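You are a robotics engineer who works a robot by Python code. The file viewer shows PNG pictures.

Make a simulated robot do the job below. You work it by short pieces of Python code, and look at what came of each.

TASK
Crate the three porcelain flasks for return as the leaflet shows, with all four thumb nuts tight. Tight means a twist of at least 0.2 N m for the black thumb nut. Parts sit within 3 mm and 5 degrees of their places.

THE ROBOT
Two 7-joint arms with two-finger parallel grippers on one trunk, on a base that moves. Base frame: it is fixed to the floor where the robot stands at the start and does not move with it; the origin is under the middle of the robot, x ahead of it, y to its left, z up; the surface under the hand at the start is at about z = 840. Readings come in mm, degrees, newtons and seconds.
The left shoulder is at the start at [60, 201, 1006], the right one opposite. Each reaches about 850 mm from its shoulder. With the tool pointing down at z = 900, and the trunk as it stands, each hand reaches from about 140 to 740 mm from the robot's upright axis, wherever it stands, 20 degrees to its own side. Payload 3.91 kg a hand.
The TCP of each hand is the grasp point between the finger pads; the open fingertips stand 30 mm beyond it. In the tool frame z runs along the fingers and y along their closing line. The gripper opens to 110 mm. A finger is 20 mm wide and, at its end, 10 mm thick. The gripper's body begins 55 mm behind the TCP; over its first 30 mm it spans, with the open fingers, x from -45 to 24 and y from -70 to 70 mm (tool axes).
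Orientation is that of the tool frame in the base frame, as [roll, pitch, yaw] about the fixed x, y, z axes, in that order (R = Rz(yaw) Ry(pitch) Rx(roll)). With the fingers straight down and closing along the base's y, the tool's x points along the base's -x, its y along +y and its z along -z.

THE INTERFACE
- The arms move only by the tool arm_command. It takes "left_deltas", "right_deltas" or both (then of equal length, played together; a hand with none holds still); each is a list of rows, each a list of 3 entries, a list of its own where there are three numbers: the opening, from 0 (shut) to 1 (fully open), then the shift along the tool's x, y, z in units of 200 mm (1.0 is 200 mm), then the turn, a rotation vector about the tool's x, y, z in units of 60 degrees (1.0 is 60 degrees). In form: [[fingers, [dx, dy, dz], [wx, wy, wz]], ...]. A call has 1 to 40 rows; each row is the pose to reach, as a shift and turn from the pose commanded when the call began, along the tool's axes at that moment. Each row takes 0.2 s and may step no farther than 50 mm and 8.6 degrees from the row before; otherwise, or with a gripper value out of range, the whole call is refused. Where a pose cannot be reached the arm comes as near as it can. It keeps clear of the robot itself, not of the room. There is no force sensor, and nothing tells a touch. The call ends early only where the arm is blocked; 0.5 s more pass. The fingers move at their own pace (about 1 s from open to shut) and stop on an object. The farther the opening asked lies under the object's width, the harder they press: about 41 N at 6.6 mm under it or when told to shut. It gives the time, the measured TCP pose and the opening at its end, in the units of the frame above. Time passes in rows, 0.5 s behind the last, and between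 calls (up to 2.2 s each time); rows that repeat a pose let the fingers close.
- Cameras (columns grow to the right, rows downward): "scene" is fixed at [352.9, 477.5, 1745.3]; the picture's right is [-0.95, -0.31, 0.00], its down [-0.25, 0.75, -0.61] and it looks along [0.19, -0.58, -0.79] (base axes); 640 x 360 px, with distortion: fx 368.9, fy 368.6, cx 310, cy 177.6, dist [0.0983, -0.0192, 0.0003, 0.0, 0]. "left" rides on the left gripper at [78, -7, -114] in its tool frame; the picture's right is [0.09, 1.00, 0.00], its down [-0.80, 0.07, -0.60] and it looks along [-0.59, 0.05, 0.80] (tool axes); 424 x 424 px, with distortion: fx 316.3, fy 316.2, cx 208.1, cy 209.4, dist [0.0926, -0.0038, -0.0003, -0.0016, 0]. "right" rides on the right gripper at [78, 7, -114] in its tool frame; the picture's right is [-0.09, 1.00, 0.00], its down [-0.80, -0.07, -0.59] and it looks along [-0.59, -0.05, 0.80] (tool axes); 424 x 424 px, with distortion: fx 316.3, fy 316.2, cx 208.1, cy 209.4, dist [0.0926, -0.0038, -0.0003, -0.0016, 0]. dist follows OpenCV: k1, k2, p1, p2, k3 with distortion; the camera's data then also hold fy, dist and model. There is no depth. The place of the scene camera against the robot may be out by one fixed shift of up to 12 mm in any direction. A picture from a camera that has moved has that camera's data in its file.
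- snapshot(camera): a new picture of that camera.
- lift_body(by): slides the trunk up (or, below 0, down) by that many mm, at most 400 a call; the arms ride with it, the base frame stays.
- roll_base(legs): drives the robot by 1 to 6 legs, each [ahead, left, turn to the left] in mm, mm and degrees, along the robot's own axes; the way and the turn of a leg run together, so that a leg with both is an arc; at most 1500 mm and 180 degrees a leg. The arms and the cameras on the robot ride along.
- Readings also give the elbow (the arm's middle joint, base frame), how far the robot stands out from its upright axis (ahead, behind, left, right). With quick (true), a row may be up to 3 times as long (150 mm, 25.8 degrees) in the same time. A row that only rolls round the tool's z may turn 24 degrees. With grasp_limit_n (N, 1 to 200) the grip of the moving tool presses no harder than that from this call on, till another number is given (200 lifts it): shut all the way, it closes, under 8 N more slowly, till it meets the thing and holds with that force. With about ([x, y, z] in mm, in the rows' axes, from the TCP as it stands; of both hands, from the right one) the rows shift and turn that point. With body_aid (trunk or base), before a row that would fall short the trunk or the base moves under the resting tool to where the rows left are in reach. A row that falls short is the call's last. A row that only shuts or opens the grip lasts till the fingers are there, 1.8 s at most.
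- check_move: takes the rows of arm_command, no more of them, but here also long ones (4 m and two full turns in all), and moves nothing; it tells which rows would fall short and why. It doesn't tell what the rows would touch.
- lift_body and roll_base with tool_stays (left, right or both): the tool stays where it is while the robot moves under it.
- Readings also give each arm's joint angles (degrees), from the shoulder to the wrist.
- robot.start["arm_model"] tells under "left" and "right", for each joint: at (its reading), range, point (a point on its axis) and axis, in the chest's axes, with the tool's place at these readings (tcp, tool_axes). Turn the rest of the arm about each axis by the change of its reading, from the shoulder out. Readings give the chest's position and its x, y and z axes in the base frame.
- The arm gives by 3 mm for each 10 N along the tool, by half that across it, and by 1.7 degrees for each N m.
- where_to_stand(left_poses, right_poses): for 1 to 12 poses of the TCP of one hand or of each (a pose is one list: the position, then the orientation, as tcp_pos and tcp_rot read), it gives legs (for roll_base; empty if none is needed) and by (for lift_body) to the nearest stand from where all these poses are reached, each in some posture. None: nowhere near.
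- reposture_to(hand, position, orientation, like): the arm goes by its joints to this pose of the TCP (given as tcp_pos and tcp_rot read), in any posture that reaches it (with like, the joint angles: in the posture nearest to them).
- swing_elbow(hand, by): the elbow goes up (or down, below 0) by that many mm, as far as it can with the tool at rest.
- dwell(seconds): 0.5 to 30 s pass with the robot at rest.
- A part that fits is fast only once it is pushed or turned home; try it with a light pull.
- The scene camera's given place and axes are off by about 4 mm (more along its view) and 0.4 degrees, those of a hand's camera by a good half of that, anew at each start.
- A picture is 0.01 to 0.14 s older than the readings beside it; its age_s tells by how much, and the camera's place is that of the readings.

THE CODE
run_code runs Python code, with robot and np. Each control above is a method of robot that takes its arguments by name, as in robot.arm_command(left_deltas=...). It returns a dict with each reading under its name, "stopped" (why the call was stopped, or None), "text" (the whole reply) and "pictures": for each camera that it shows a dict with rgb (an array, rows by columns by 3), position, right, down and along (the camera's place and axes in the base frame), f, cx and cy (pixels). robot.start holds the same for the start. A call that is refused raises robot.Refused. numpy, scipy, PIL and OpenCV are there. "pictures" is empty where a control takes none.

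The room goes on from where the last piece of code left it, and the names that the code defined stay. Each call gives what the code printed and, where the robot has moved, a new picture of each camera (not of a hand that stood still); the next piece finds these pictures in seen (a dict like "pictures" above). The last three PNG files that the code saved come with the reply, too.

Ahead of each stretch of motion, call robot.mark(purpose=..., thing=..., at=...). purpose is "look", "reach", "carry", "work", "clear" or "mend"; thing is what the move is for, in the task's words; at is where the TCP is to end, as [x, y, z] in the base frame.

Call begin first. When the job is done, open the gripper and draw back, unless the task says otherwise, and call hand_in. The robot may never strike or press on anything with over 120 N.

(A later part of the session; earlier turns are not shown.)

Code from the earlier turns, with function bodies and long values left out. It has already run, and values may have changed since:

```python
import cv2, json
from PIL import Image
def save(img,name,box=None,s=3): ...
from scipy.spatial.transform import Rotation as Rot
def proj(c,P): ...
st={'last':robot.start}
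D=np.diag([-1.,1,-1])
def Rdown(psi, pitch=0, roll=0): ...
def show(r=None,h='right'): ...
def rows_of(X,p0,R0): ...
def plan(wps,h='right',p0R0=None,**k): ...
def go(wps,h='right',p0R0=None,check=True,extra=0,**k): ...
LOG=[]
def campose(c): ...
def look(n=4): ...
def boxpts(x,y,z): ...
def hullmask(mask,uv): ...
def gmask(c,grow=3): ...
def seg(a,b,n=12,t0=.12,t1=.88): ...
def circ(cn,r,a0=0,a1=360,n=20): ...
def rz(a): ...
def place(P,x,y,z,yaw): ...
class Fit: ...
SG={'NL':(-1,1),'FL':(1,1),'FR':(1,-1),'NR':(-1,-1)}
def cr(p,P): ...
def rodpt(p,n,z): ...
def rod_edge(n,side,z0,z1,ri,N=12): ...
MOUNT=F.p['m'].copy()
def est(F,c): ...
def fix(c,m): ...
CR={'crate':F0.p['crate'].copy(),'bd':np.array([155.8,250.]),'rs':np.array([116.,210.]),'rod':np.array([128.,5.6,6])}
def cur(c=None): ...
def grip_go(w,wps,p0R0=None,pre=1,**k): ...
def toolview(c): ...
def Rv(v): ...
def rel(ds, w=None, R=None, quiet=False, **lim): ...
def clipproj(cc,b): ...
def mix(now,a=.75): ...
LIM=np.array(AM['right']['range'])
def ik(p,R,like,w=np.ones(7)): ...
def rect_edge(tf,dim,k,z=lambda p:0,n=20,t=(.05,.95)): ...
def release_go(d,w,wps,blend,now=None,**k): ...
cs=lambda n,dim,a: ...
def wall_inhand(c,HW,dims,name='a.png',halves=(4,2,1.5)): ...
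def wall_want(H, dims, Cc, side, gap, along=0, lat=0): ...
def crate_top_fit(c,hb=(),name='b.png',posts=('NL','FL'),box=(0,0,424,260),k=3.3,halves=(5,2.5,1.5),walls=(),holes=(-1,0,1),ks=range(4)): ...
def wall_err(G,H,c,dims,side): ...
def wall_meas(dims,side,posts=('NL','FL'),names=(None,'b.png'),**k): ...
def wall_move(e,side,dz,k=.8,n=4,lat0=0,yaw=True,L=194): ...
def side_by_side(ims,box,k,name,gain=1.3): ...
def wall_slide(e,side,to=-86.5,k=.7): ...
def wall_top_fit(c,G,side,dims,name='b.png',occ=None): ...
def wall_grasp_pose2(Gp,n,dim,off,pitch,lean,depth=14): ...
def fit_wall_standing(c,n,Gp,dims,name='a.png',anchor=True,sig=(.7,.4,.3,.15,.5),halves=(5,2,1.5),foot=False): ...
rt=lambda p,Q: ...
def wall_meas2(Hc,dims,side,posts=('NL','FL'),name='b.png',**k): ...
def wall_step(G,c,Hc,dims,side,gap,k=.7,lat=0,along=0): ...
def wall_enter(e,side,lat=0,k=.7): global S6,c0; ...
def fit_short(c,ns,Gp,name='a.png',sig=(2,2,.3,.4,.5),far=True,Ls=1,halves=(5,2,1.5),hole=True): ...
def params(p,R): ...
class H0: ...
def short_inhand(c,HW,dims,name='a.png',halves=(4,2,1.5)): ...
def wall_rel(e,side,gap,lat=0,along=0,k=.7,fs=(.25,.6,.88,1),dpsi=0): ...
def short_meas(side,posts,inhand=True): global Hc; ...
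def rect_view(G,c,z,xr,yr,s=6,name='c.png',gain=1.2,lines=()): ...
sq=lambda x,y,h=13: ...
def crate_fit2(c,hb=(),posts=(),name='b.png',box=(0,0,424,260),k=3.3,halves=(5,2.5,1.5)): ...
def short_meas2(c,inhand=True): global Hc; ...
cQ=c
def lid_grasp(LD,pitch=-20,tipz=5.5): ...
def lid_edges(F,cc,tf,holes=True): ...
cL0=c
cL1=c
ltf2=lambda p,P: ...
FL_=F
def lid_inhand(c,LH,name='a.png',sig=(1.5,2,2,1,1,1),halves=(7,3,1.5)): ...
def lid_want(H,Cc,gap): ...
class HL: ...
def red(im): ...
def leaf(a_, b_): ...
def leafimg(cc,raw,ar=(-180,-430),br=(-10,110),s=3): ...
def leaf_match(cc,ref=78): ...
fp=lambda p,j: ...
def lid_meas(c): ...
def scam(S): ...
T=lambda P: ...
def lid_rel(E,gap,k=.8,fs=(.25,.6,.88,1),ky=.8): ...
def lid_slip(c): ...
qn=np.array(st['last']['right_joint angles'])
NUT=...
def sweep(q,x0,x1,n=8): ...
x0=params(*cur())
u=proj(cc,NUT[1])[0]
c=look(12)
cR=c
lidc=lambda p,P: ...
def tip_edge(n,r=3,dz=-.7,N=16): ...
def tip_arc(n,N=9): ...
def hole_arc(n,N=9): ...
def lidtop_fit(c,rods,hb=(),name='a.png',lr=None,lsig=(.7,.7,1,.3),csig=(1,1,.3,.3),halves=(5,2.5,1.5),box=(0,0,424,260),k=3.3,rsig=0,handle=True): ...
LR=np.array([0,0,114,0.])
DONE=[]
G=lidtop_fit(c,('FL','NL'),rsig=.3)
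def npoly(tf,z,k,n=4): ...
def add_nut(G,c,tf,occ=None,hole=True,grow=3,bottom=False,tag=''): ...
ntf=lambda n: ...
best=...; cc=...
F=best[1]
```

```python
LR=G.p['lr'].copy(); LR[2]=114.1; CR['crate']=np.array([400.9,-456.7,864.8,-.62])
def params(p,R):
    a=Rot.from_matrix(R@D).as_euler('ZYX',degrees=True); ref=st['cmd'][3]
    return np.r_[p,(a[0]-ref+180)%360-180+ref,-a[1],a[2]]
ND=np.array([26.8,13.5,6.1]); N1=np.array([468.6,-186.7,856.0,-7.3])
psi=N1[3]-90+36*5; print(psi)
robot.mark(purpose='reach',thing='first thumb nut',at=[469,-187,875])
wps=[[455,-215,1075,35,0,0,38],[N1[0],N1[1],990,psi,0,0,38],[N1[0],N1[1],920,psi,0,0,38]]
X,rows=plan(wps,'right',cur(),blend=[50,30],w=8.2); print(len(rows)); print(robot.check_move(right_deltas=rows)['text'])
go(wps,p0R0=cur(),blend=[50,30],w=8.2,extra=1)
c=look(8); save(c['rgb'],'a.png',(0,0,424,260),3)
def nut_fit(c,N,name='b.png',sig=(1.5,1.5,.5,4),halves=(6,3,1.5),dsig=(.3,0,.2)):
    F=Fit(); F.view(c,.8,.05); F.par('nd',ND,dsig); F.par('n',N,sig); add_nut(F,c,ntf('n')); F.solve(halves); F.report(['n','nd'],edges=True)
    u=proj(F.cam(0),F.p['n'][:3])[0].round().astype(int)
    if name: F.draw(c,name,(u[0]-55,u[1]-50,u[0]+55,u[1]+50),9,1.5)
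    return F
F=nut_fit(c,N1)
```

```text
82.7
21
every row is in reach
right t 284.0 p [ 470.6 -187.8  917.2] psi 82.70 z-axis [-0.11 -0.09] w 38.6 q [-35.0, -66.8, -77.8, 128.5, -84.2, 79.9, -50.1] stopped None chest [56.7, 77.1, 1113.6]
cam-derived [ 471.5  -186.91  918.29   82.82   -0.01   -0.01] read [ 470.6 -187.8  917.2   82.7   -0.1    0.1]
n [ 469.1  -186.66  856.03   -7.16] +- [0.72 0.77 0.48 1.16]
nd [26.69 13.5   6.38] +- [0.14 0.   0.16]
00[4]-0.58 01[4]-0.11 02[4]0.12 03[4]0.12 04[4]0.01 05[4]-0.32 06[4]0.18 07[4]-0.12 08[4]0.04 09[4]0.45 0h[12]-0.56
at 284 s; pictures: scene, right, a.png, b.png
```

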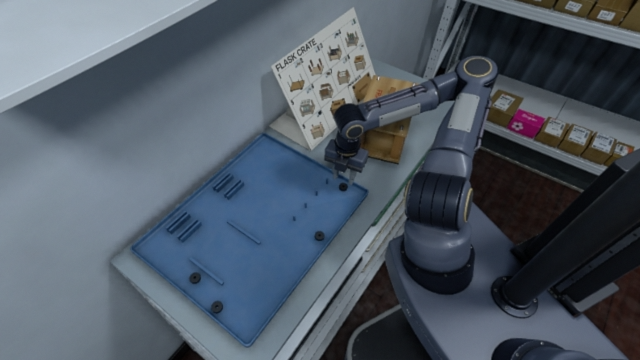

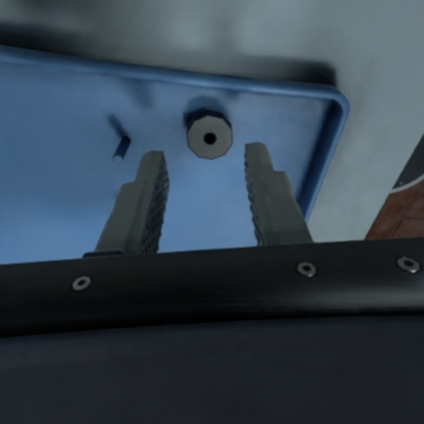

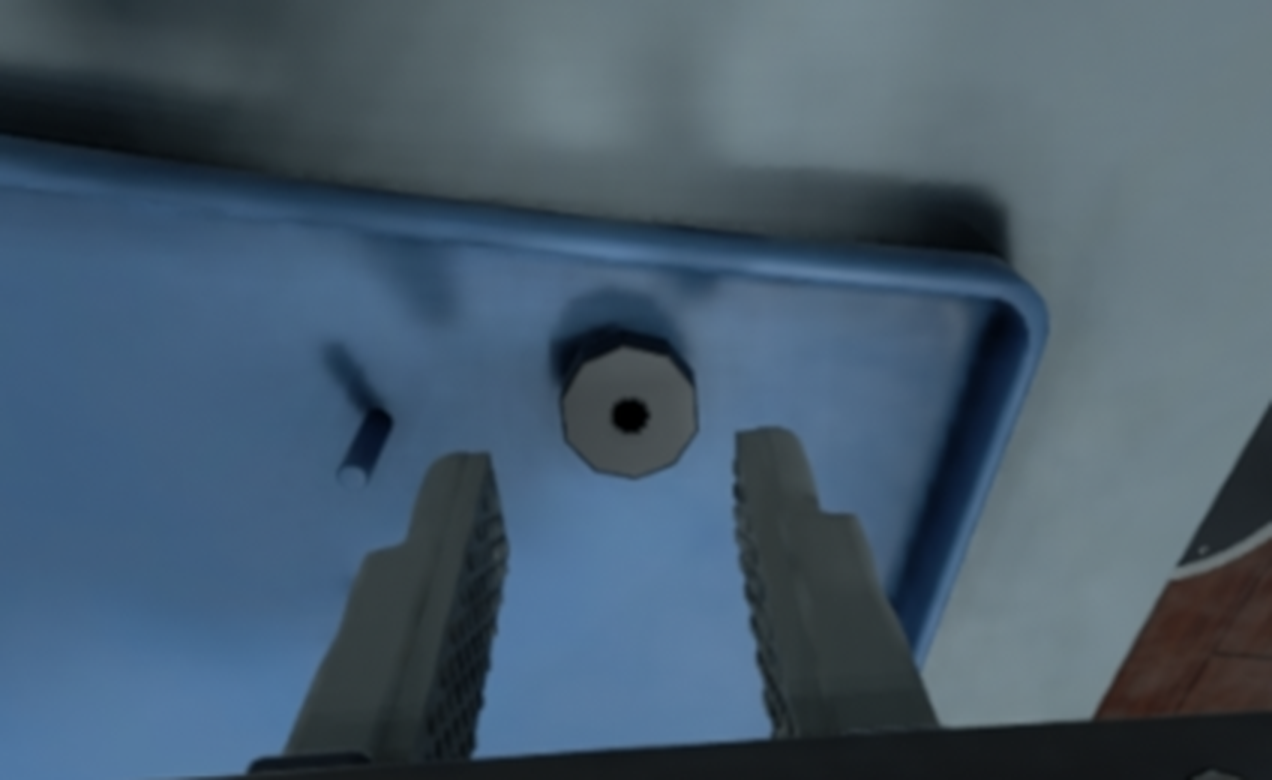

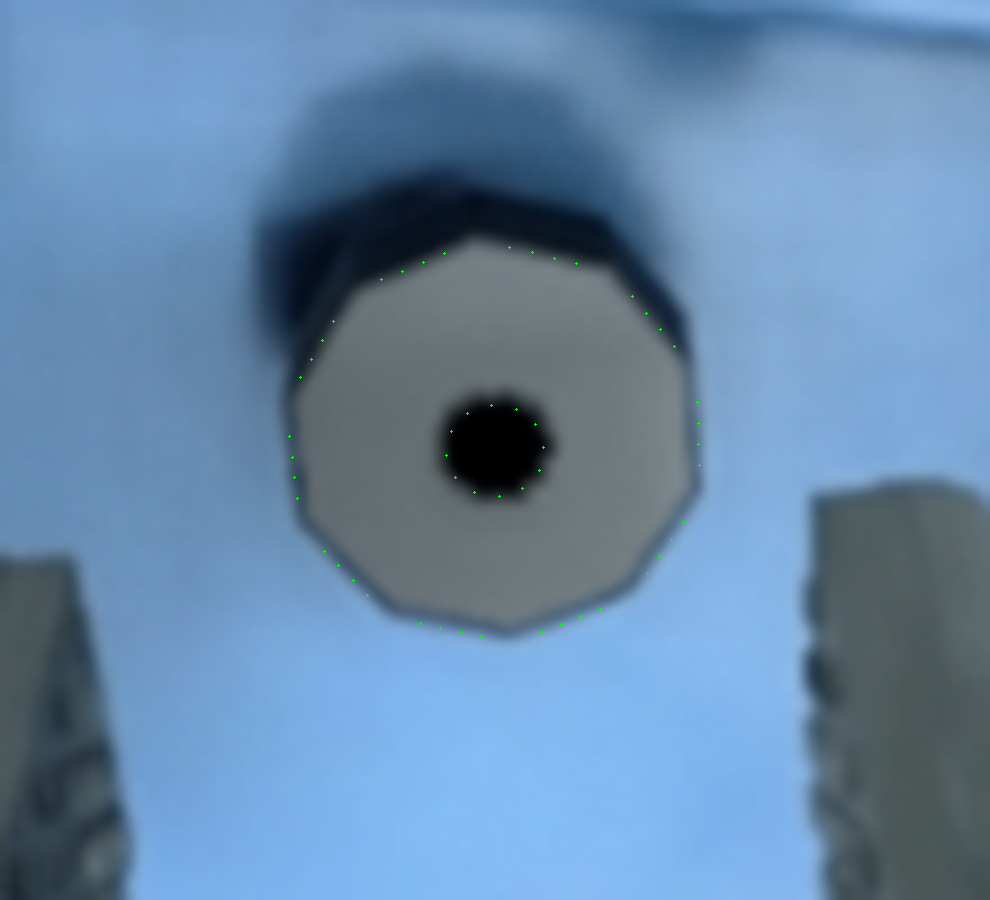

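```python
ND=np.array([26.6,13.5,7.0])
def add_nut(G,c,tf,occ=None,hole=True,grow=3,tag=''):
    for k in range(10): G.edge(c,npoly(tf,lambda p:0,k),tag=tag+'%d'%k,occ=occ,grow=grow,thr=1.5,sig=.7)
    if hole:
        for a in (0,120,240): G.edge(c,(lambda a:lambda p,cc:tf(p,circ([0,0,0],p['nd'][2]/2,a,a+100,6)))(a),tag=tag+'h',occ=occ,grow=grow,thr=1.5,sig=.25)
F=nut_fit(c,N1,name=None); N1=F.p['n'].copy(); cN0=c
def nut_down(F,c,depth=9.5,w=34):
    N=F.p['n']; psi=st['cmd'][3]; psi+=(N[3]-90-psi+18)%36-18
    go([[N[0],N[1],N[2]+30+10,psi,0,0,w+2],[N[0],N[1],N[2]+30-depth,psi,0,0,w]],p0R0=mix(est(F,c),.45),blend=5,v=14)
def nut_tool(F,c):
    p,R=est(F,c); t=R.T@(F.p['n'][:3]-p); a=(F.p['n'][3]-90-params(p,R)[3]+18)%36-18; print('nut top in tool',t.round(2),'flat angle %.1f'%a); return t,a
nut_down(F,c)
c=look(8); F=nut_fit(c,N1,sig=(1,1,.5,2)); t,a=nut_tool(F,c)
```

```text
n [ 469.04 -186.82  856.03   -7.29] +- [0.72 0.77 0.48 2.1 ]
nd [26.67 13.5   7.03] +- [0.17 0.   0.09]
00[4]-0.68 01[4]-0.36 02[4]-0.17 03[4]-0.12 04[4]-0.11 05[4]-0.25 06[3]0.41 07[4]0.19 08[4]0.30 09[4]0.54 0h[6]0.08 0h[6]0.02 0h[6]-0.09
right t 285.3 p [ 469.2 -187.1  876.3] psi 82.70 z-axis [-0.2   0.03] w 34.2 q [-37.2, -65.9, -89.5, 128.4, -90.7, 70.9, -48.4] stopped None chest [57.2, 76.4, 1117.0]
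cam-derived [ 468.83 -187.78  873.87   82.73    0.14    0.21] read [ 469.2 -187.1  876.3   82.7   -0.     0.2]
n [ 468.91 -187.78  855.87   -7.51] +- [0.63 0.68 0.47 1.54]
nd [26.43 13.5   7.2 ] +- [0.18 0.   0.08]
01[4]-0.50 02[4]-0.32 03[4]-0.29 04[4]-0.18 05[3]-0.35 06[4]0.41 07[4]0.39 08[4]0.64 09[2]0.79 0h[6]0.19 0h[6]-0.05 0h[6]-0.17
nut top in tool [ 0.68 -0.14 18.43] flat angle -0.2
at 285 s; pictures: scene, right, b.png
```

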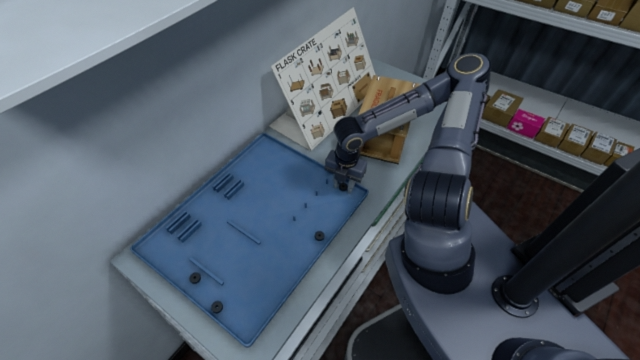

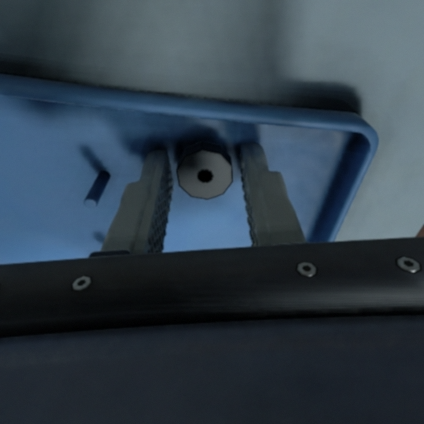

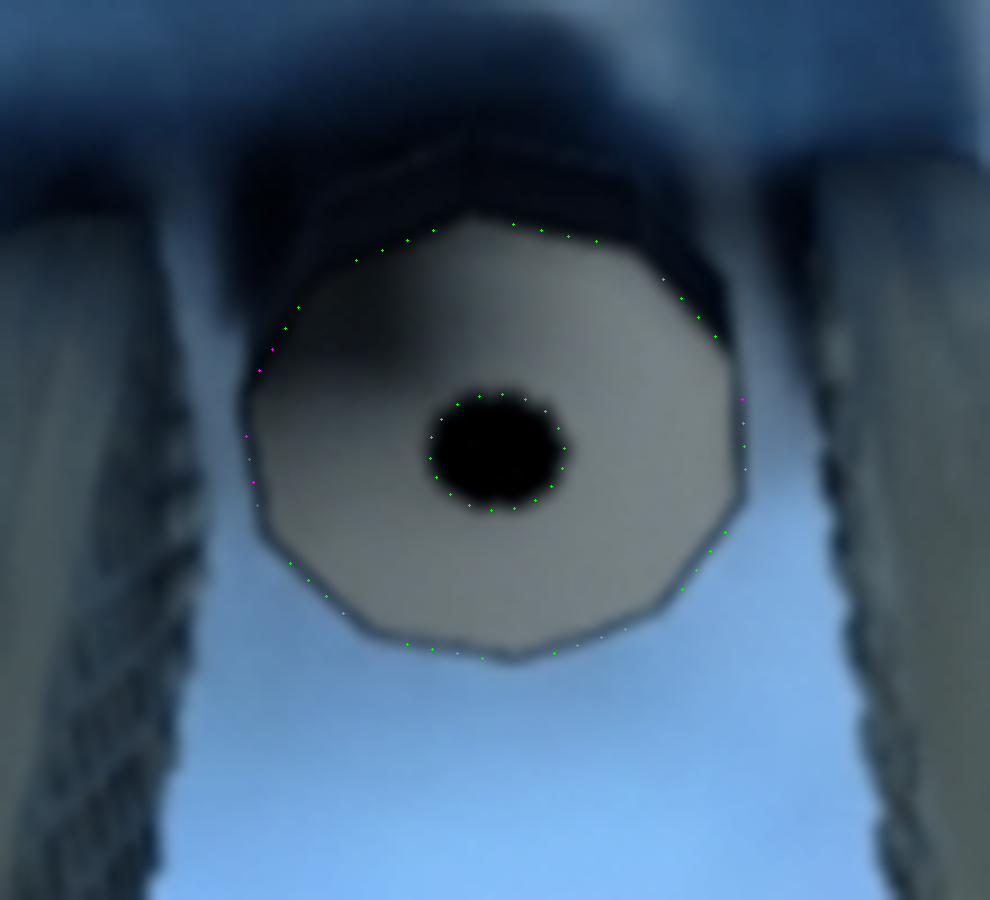

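```python
x=params(*cur()); rp=rodpt(CR,'FL',128); print(rp)
robot.mark(purpose='carry',thing='first thumb nut',at=[float(a) for a in (rp+[0,0,30]).round()])
grip_go(0,[[x[0],x[1],905,x[3],0,0,0],[x[0],x[1]-5,1068,x[3]+30,0,0,0],[rp[0],rp[1]+20,1068,153,0,0,0],[rp[0],rp[1],1062,153,0,0,0]],p0R0=cur(),blend=[5,40,10],v=36,grasp_limit_n=15)
c=look(8); save(c['rgb'],'b.png',(100,20,330,230),4.5)
```

```text
[ 460.03 -352.33  992.8 ]
right t 289.8 p [ 456.8 -352.2 1061.7] psi 152.70 z-axis [0.27 0.09] w 24.1 q [-21.1, -64.5, -57.3, 99.4, -70.8, 99.3, -156.1] stopped None chest [57.0, 76.2, 1116.5]
cam-derived [ 456.39 -349.33 1061.4   152.75   -0.09   -0.18] read [ 456.8 -352.2 1061.7  152.7   -0.2   -0.2]
at 290 s; pictures: scene, right, b.png
```

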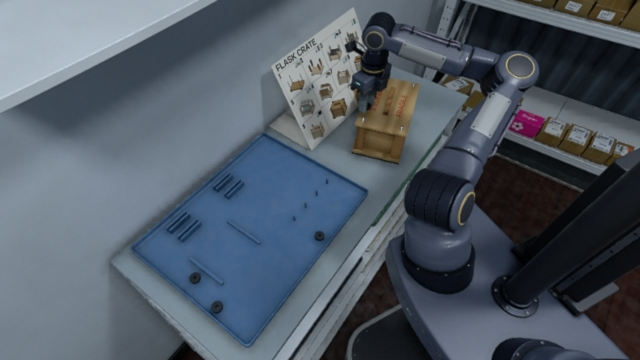

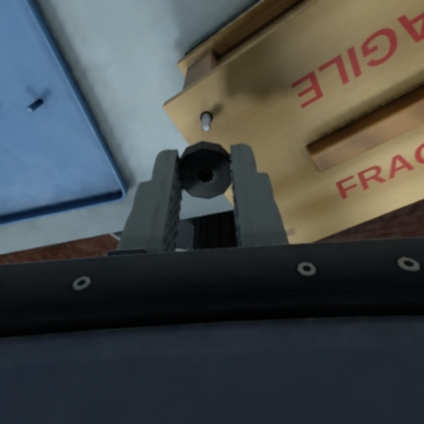

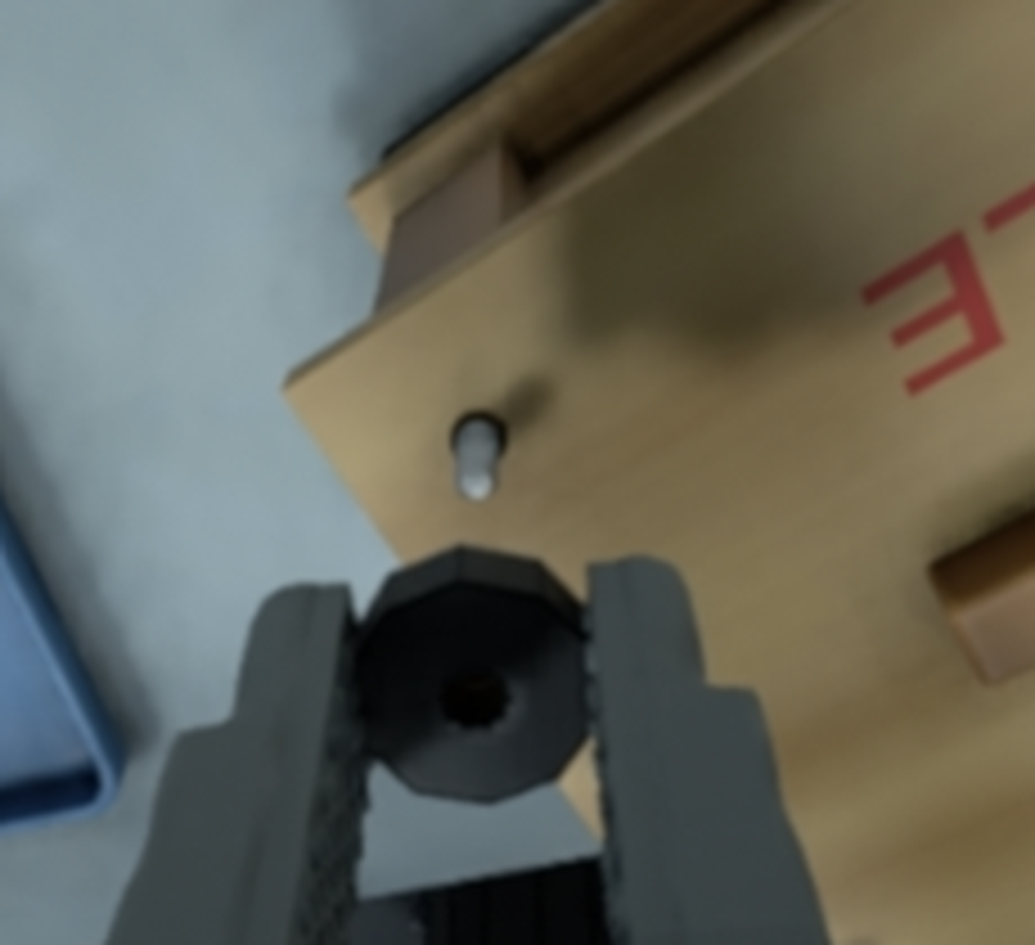

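```python
def nut_inhand(c,h0=(0,0,19.5),name='a.png',sig=(1,.4,.7,2,2,3),halves=(4,2,1.5),hsig=2,gain=2.2,a0=0,hole=True):
    G=Fit(); t=toolview(c); G.view(t,0,0); G.par('h',[*h0,0,0,a0],sig); G.par('nd',[26.6,NH,7.1],[.15,hsig,.15])
    R0_=Rdown(0).T@rz(90)    # nut frame: flats normal along the closing line
    tf=lambda p,P:(np.array(P,float)@R0_.T)@Rv(p['h'][3:]).T+p['h'][:3]
    for k in range(10):
        nx=(R0_@np.array([np.cos(np.radians(36*k)),np.sin(np.radians(36*k)),0]))[0]
        if nx>.3:
            G.edge(t,npoly(tf,lambda p:-p['nd'][1],k,5),tag='b%d'%k,grow=1,thr=1.2); G.edge(t,npoly(tf,lambda p:0,k,5),tag='t%d'%k,grow=1,thr=.8,sig=.6)
        elif nx<-.3: G.edge(t,npoly(tf,lambda p:0,k,5),tag='f%d'%k,grow=1,thr=1.2)
    if hole:
        for a in (0,120,240): G.edge(t,(lambda a:lambda p,cc:tf(p,circ([0,0,0],p['nd'][2]/2,a,a+100,6)))(a),tag='h',grow=1,thr=1.2,sig=.4)
    G.solve(halves); G.report(edges=True); G.tf=lambda P:tf(G.p,P)
    if name: G.draw(t,name,(160,125,250,215),10,gain)
    return G
NH=9.5
Hn=nut_inhand(c)
nb=lambda Hn:[Hn.tf(np.r_[circ([0,0,0],14),circ([0,0,-10],14)])]
G=lidtop_fit(c,('FL',),hb=nb(Hn),name='b.png',lsig=(.4,.4,.1,.15),csig=(1,1,.3,.2),box=(130,0,424,260),k=4,halves=(6,3,1.5))
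def nut_err(G,c,Hn,n,NHt=12):
    p,R=est(G,c); top=p+R@Hn.tf([0,0,0]); ax=R@(Hn.tf([0,0,1])-Hn.tf([0,0,0])); e=top-rodpt(G.p,n,128); print('nut top rel. rod tip',e.round(2),'axis lean',np.degrees(ax[:2]).round(2),'tool',params(p,R).round(2)); return e
e=nut_err(G,c,Hn,'FL')
```

```text
h [ 0.69  0.   19.42  0.63 -0.94 -0.94] +- [0.32 0.07 0.54 0.71 0.62 1.01]
nd [26.62  8.57  7.28] +- [0.12 0.28 0.1 ]
0b1[3]-0.13 0t1[2]-0.31 0b2[5]0.01 0t2[5]0.03 0b3[5]0.02 0t3[5]0.04 0b4[3]0.05 0t4[1]-1.19 0f6[2]0.01 0f7[5]-0.08 0f8[5]0.00 0f9[3]0.09 0h[6]-0.09 0h[6]-0.12 0h[6]-0.08
crate [ 401.82 -456.29  864.75   -0.65] +- [0.65 0.65 0.28 0.13]
lr [ -0.06  -0.84 114.1    0.27] +- [0.23 0.18 0.1  0.11]
0e0[19]0.28 0e1[10]0.02 0e2[15]-0.00 0tFL[8]0.30 0hFL[9]-0.21 0rFL[5]0.15 0rFL[3]-0.64
nut top rel. rod tip [-4.56  2.09 49.62] axis lean [ 0.4 -1.1] tool [ 455.79 -349.59 1061.79  152.75   -0.09   -0.17]
at 290 s; pictures: a.png, b.png
```

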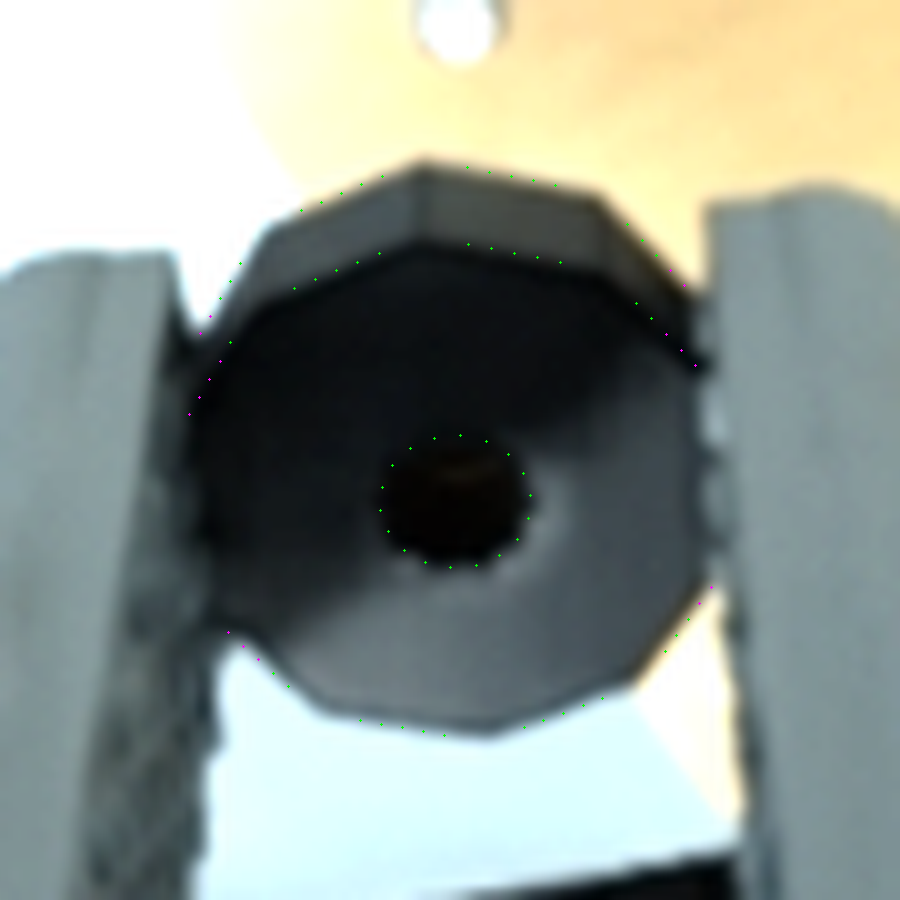

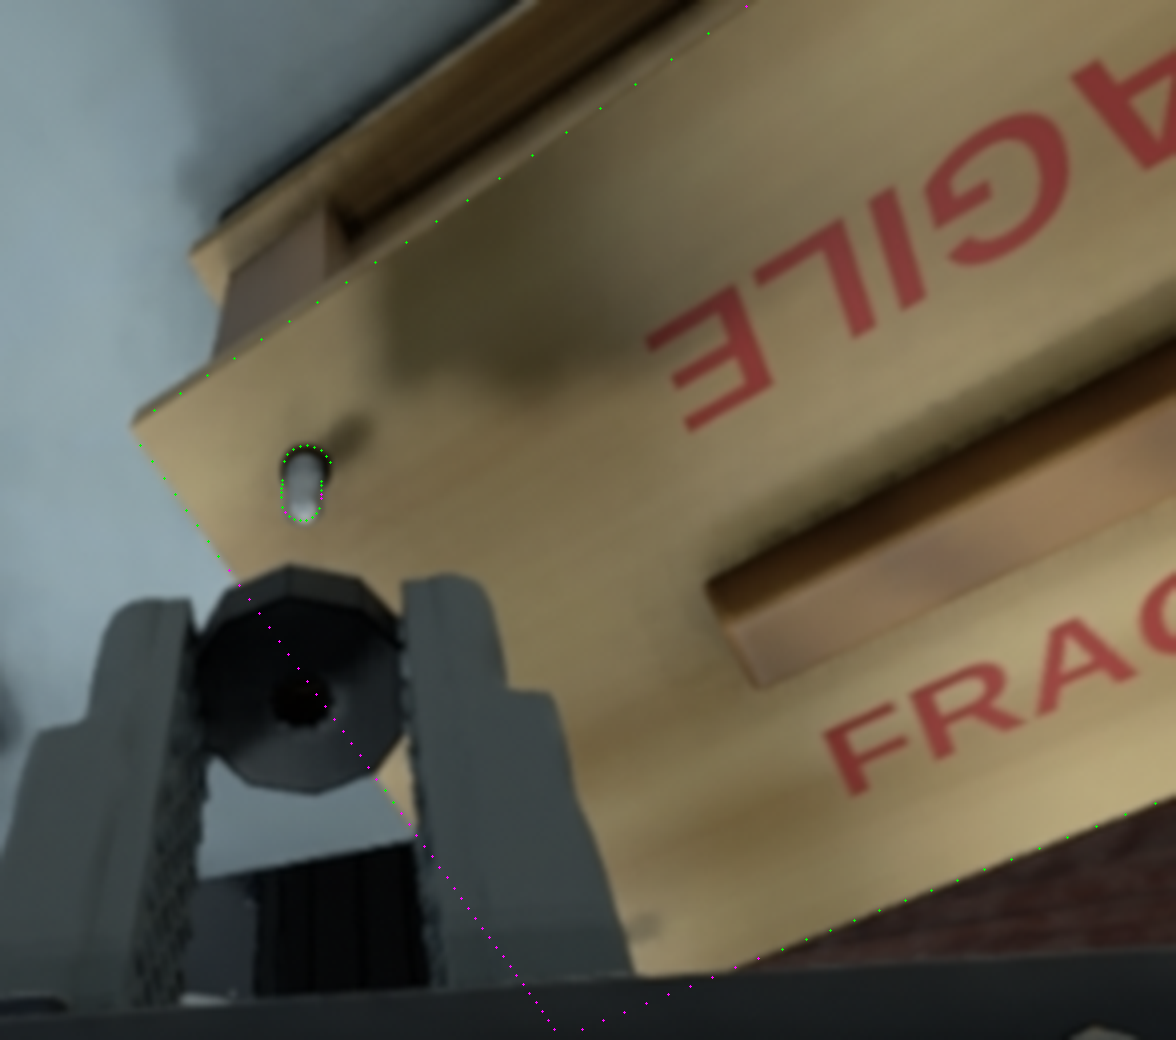

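```python
LR[:2]=[.1,-.7]; LR[3]=.25
def nut_step(G,c,Hn,n,ztop,a=.4,psi=None):
    p,R=est(G,c); psi=params(p,R)[3] if psi is None else psi; Rw=Rdown(psi); pw=rodpt(G.p,n,128+ztop)-Rw@Hn.tf([0,0,0])
    p0,R0_=mix((p,R),a); x0=np.r_[params(p0,R0_),0]; x1=np.r_[params(pw,Rw),0]; X=[]
    for f in (.2,.5,.78,.94,1):
        x=x0+(x1-x0)*min(1,2.2*f); x[2]=x0[2]+(x1[2]-x0[2])*f; X.append(x)
    st['last']=robot.arm_command(right_deltas=rows_of(X,p0,R0_)); st['cmd']=X[-1]; show()
Hn.p['h'][3:5]=0; Hn.p['h'][0]=.5
nut_step(G,c,Hn,'FL',18,a=.35,psi=156)
c=look(8); G=lidtop_fit(c,(),hb=nb(Hn),name='b.png',lsig=(.0,.0,.0,.0),csig=(1,1,.3,.2),box=(130,0,424,260),k=4,halves=(5,3,1.5)); e=nut_err(G,c,Hn,'FL')
```

```text
right t 291.1 p [ 463.4 -352.3 1031.3] psi 155.90 z-axis [-0.26 -0.1 ] w 24.1 q [-21.6, -64.3, -62.8, 100.8, -71.9, 94.2, -159.4] stopped None chest [55.3, 76.9, 1115.2]
cam-derived [ 460.41 -351.14 1031.41  155.91    0.17    0.17] read [ 463.4 -352.3 1031.3  155.9    0.2    0.2]
crate [ 401.15 -456.71  864.79   -0.82] +- [0.65 0.66 0.3  0.1 ]
0e0[23]-0.09 0e1[15]0.02
nut top rel. rod tip [-0.03  1.17 19.24] axis lean [0.22 0.08] tool [ 460.24 -351.14 1031.46  155.92    0.17    0.16]
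at 291 s; pictures: scene, right, b.png
```

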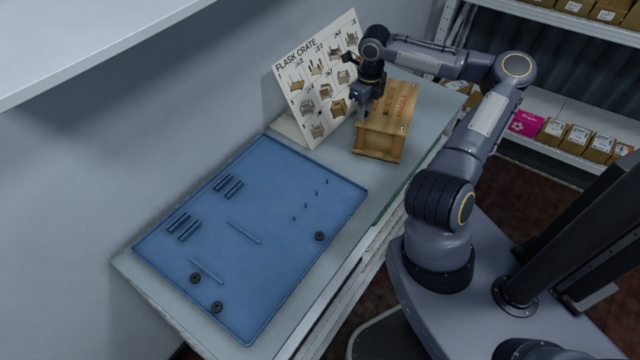

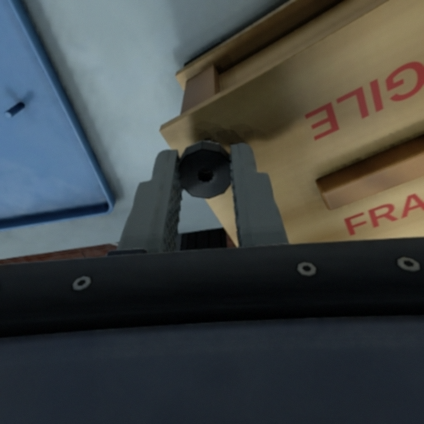

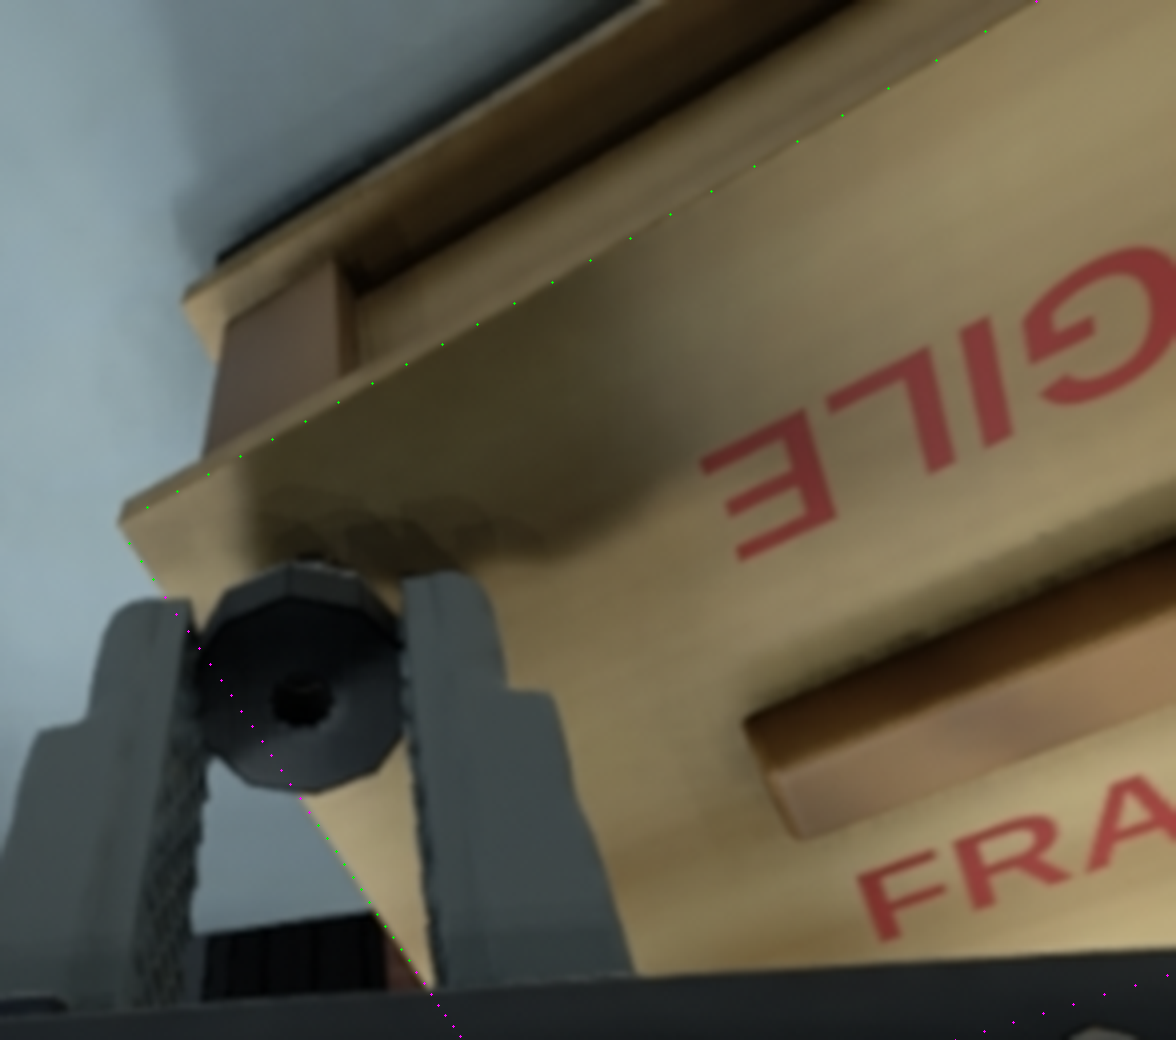

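```python
TS=4; TX=np.arange(-62,62,1/TS); TY=np.arange(-56,56,1/TS); TXg,TYg=np.meshgrid(TX,TY)
def redn(rgb):
    f=rgb.astype(np.float32); return np.log((f[...,0]+6)/(f[...,1]+6))
def lid_rect(cam,raw,tf,extra=None):
    u=proj(cam,tf(np.c_[TXg.ravel(),TYg.ravel(),np.zeros(TXg.size)])).astype(np.float32); ux,uy=u[:,0].reshape(TXg.shape),u[:,1].reshape(TXg.shape)
    m=gmask(raw,3).copy(); hu=clipproj(cam,tf(boxpts((-61,61),(-9,9),(0,15))))
    if hu is not None: hullmask(m,hu)
    for b in extra or ():
        hu=clipproj(cam,b)
        if hu is not None: hullmask(m,hu)
    ok=(cv2.remap((m==0).astype(np.float32),ux,uy,cv2.INTER_LINEAR)>.99)
    return cv2.remap(redn(raw['rgb']),ux,uy,cv2.INTER_CUBIC),ok
acc=0; cnt=0
for cc in (cL0,cL1,LOG[88],LOG[96]):
    im,ok=lid_rect(FL_.cam(FL_.view(cc)),cc,lambda P:ltf2(FL_.p,P)); im=im-np.median(im[ok]); wgt=ok*(1. if cc in (cL0,) or cc is cL1 else .3) if False else ok*(1. if (cc is cL0 or cc is cL1) else .3)
    acc=acc+im*wgt; cnt=cnt+wgt
TEX=(acc/np.maximum(cnt,1e-6)).astype(np.float32); TOK=cnt>0
Image.fromarray(np.clip(TEX*300+60,0,255).astype(np.uint8)).resize((992,896)).save('a.png')
TP=[(x,y) for y in (-1,1) for x in (-38,-19,0,19,38)]
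ys=TY[(TEX*(TYg>15)).clip(0).sum(1).argmax()]; prof=(TEX>.15).sum(1); print(TY[prof>30][[0,-1]],TY[(prof>30)&(TY>0)][[0,-1]], TX[(TEX>.15)[abs(TY)>20].sum(0)>4][[0,-1]])
```

```text
[-48.75  48.75] [31.5  48.75] [-52.5   52.75]
at 291 s; pictures: a.png
```

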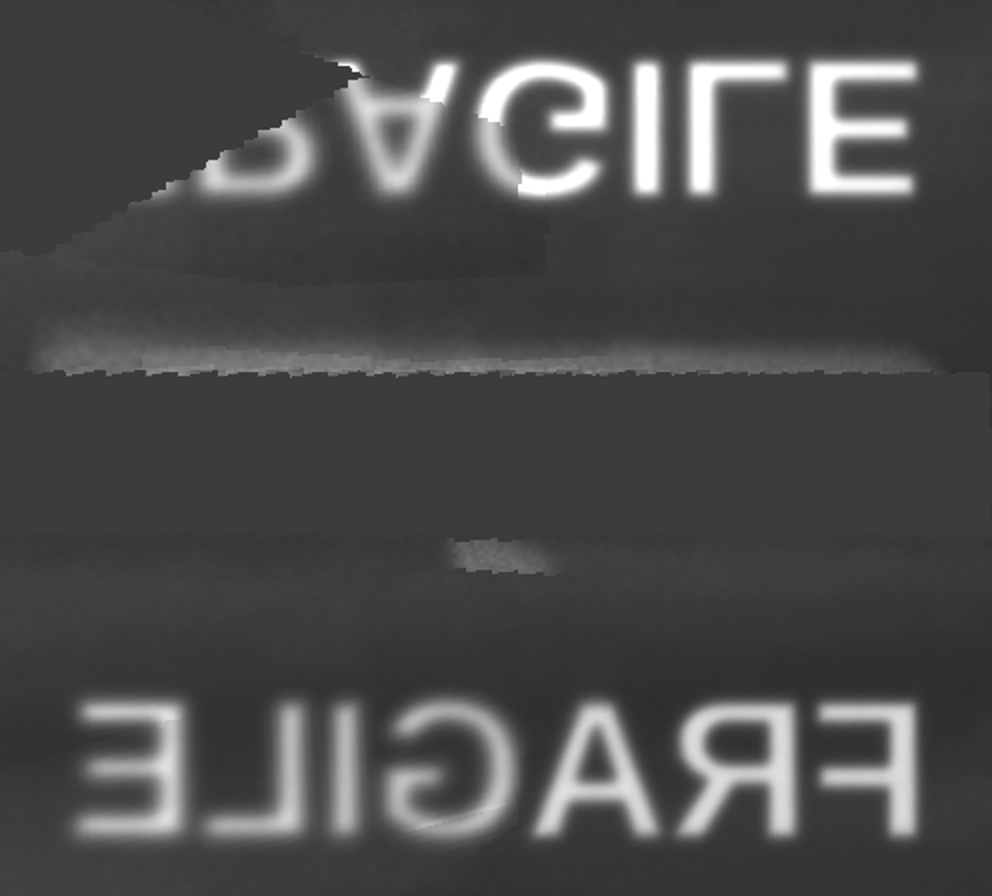

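```python
rot=np.roll(TEX[::-1,::-1],(1,1),(0,1)); lowr=np.where(TYg>0,TEX,rot); nearh=np.where(TXg>0,TEX,rot)
TEX2=np.where(abs(TXg)<14,lowr,nearh).astype(np.float32)
TP=[(x,y*40) for y in (-1,1) for x in (-46,-28,28,46)]
def lid_pts(cam,raw,tf,extra=None,sr=4):
    im,ok=lid_rect(cam,raw,tf,extra); out=[]; r=10*TS; s=sr*TS
    for x,y in TP:
        j=int(round((x+62)*TS)); i=int(round((y+56)*TS))
        if not ok[i-r:i+r+1,j-r:j+r+1].all(): continue
        T=TEX2[i-r:i+r+1,j-r:j+r+1]; Rm=cv2.matchTemplate(im[i-r-s:i+r+s+1,j-r-s:j+r+s+1],T,cv2.TM_CCOEFF_NORMED); k=np.unravel_index(Rm.argmax(),Rm.shape)
        if Rm.max()<.8 or min(k)==0 or max(k)==2*s: continue
        q=lambda a,b,c_:.5*(a-c_)/(a-2*b+c_)
        dx=(k[1]-s+q(*Rm[k[0],k[1]-1:k[1]+2]))/TS; dy=(k[0]-s+q(*Rm[k[0]-1:k[0]+2,k[1]]))/TS
        out.append(((x,y,0),proj(cam,tf(np.array([[x+dx,y+dy,0.]])))[0]))
    return out
def lidtop_fit(c,rods=(),hb=(),name='b.png',lsig=0,csig=(.8,.8,.25,.15),halves=(5,2.5,1.5),box=(0,0,424,260),k=3.3,quiet=False,base=True):
    G=Fit(); G.view(c,.8,.05)
    for n,v in CR.items(): G.par(n,v,0)
    G.par('crate',CR['crate'],csig); G.par('lr',LR,lsig); G.par('ld',[250,156,210,116],0)
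    pc,Rc_=campose(c); hbw=[np.array(b)@Rc_.T+pc for b in hb]+[np.r_[circ(rodpt(CR,n,114),14.5),circ(rodpt(CR,n,128),14.5)] for n in DONE]; oc=lambda p:hbw
    for k_ in range(4): G.edge(c,rect_edge(lidc,'ld',k_,n=50,t=(.02,.98)),tag='e%d'%k_,occ=oc)
    for n in rods:
        G.edge(c,tip_arc(n),tag='t'+n,occ=oc,sig=.4); G.edge(c,hole_arc(n),tag='h'+n,occ=oc,sig=.4)
        for s_ in (-1,1): G.edge(c,rod_edge(n,s_,119,126,2,5),tag='r'+n,sig=.4,occ=oc)
    for it,hs in enumerate((halves[:1],halves[1:])):
        G.Pt=[]
        for P,uv in lid_pts(G.cam(0),c,lambda P:lidc(G.p,P),hbw): G.point(c,(lambda P:lambda p:lidc(p,[P])[0])(P),uv,.25)
        G.solve(hs)
    if not quiet: G.report(['crate','lr'],edges=True); print('letters',[np.round(proj(G.cam(0),fn(G.p))[0]-uv,1).tolist() for i,fn,uv,sg in G.Pt])
    if name: G.draw(c,name,box,k)
    return G
for cc,rods in ((cR,('FL','NL')),(LOG[-2],('FL',))):
    G=lidtop_fit(cc,rods,hb=nb(Hn) if cc is not cR else (),lsig=(.5,.5,.1,.2),name=None); print('hole FL rel rod',(lidc(G.p,[[105,-58,0]])[0]-rodpt(G.p,'FL',114)).round(2))
G=lidtop_fit(c,(),hb=nb(Hn)); e=nut_err(G,c,Hn,'FL'); print('hole FL rel rod',(lidc(G.p,[[105,-58,0]])[0]-rodpt(G.p,'FL',114)).round(2))
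```

```text
crate [ 400.2  -456.85  864.82   -0.67] +- [0.58 0.57 0.24 0.08]
lr [  0.37  -0.58 114.13   0.25] +- [0.13 0.1  0.1  0.08]
0e0[19]-0.01 0e1[28]-0.27 0e2[43]-0.00 0tFL[9]0.20 0hFL[9]-0.32 0rFL[3]-0.02 0rFL[5]-0.25 0tNL[2]0.48 0hNL[3]-0.16 0rNL[5]0.05
letters [[0.3, -0.2], [0.1, -0.5]]
hole FL rel rod [-0.09 -0.33  0.13]
crate [ 401.63 -456.35  864.77   -0.65] +- [0.58 0.58 0.24 0.11]
lr [ -0.16  -0.96 114.1    0.29] +- [0.24 0.18 0.1  0.12]
0e0[19]0.01 0e1[10]-0.03 0e2[15]0.11 0tFL[8]0.28 0hFL[9]-0.38 0rFL[5]0.28 0rFL[3]-0.65
letters [[-0.1, -0.2], [-0.1, -0.2], [-0.1, -0.0], [-0.1, 0.0]]
hole FL rel rod [-0.71 -0.65  0.1 ]
crate [ 401.15 -456.79  864.83   -0.78] +- [0.57 0.57 0.24 0.08]
0e0[23]-0.20 0e1[16]0.02
letters [[-0.1, -0.1], [-0.0, -0.1], [-0.0, 0.2]]
nut top rel. rod tip [-0.06  1.31 18.87] axis lean [0.23 0.08] tool [ 460.14 -351.06 1031.12  155.92    0.17    0.17]
hole FL rel rod [-0.36 -0.44  0.1 ]
at 291 s; pictures: b.png
```

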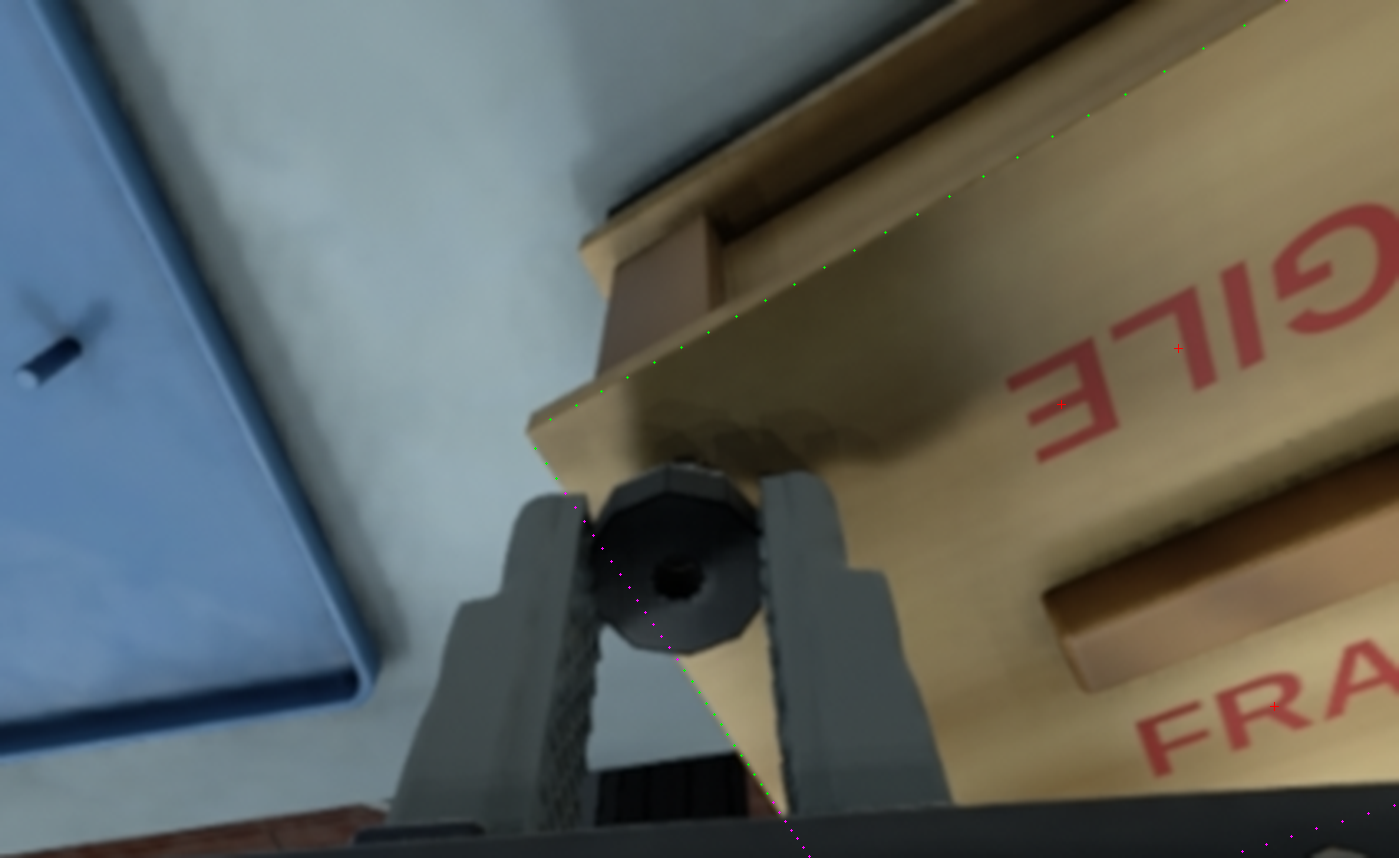

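```python
def nut_rel(e,ztop,k=.8,fs=(.35,.75,1)):
    z=e[2]-ztop; ds=[[-e[0]*k*min(1,2*f),-e[1]*k*min(1,2*f),-z*f] for f in fs]; rel(ds); st['cmd'][:3]+=ds[-1]
def nut_meas(n,inhand=False,**k):
    c=look(8); G=lidtop_fit(c,(),hb=nb(Hn),quiet=True,**k); e=nut_err(G,c,Hn,n); print('crate',G.p['crate'].round(2),'pts',len(G.Pt))
    if inhand: Hq=nut_inhand(c,h0=Hn.p['h'][:3],hsig=.1)
    return c,G,e
NH=8.6
nut_rel(e,13.8)
c,G,e=nut_meas('FL',name=None)
```

```text
right t 292.1 p [ 461.5 -352.7 1025.3] psi 155.90 z-axis [-0.22 -0.01] w 24.1 q [-21.8, -64.7, -63.6, 101.0, -72.5, 93.6, -159.4] stopped None chest [55.3, 76.9, 1115.2]
cam-derived [ 461.88 -352.82 1025.87  155.96    0.13    0.11] read [ 461.5 -352.7 1025.3  155.9    0.2    0.1]
nut top rel. rod tip [ 0.41  0.57 13.  ] axis lean [0.17 0.03] tool [ 461.13 -352.28 1025.29  155.97    0.14    0.1 ]
crate [ 401.65 -457.23  864.86   -0.81] pts 2
at 292 s; pictures: scene, right
```

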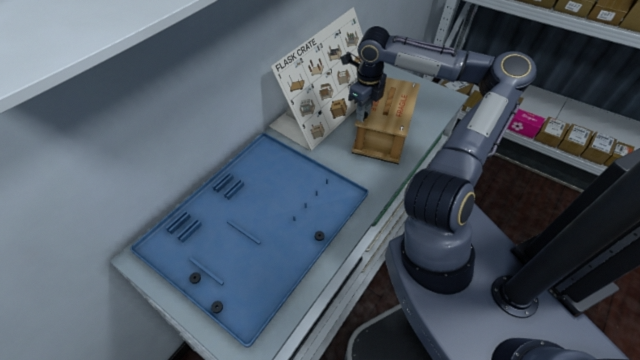

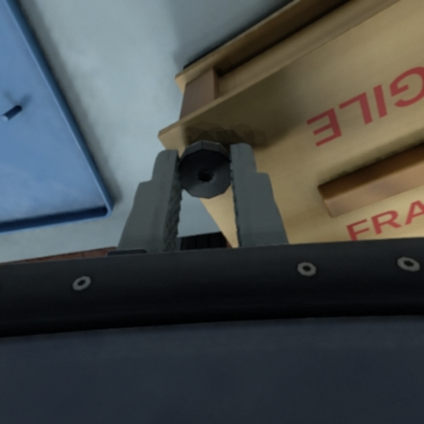

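```python
nut_rel(e,9.5,k=.7)
c,G,e=nut_meas('FL',inhand=True,name=None)
```

```text
right t 292.9 p [ 461.5 -353.8 1023.8] psi 155.90 z-axis [-0.31  0.03] w 24.0 q [-21.8, -65.0, -63.9, 100.9, -72.6, 93.5, -159.7] stopped None chest [55.1, 77.2, 1115.2]
cam-derived [ 459.63 -352.85 1022.18  155.89    0.29    0.13] read [ 461.5 -353.8 1023.8  155.9    0.3    0.1]
nut top rel. rod tip [-0.72 -0.13 10.63] axis lean [ 0.32 -0.01] tool [ 459.5  -352.67 1022.79  155.91    0.3     0.12]
crate [ 401.02 -456.88  864.74   -0.85] pts 2
h [ 1.67  0.12 17.84  0.26  1.17 -0.71] +- [0.28 0.07 0.49 0.74 0.54 1.1 ]
nd [26.86  8.74  7.36] +- [0.12 0.09 0.1 ]
0b1[3]-0.12 0t1[3]0.19 0b2[5]-0.19 0t2[5]0.12 0b3[5]-0.15 0t3[5]0.28 0b4[2]0.92 0f6[2]0.10 0f7[5]-0.21 0f8[5]-0.10 0f9[3]0.24 0h[5]-0.16 0h[6]-0.27 0h[6]-0.22
at 293 s; pictures: scene, a.png
```

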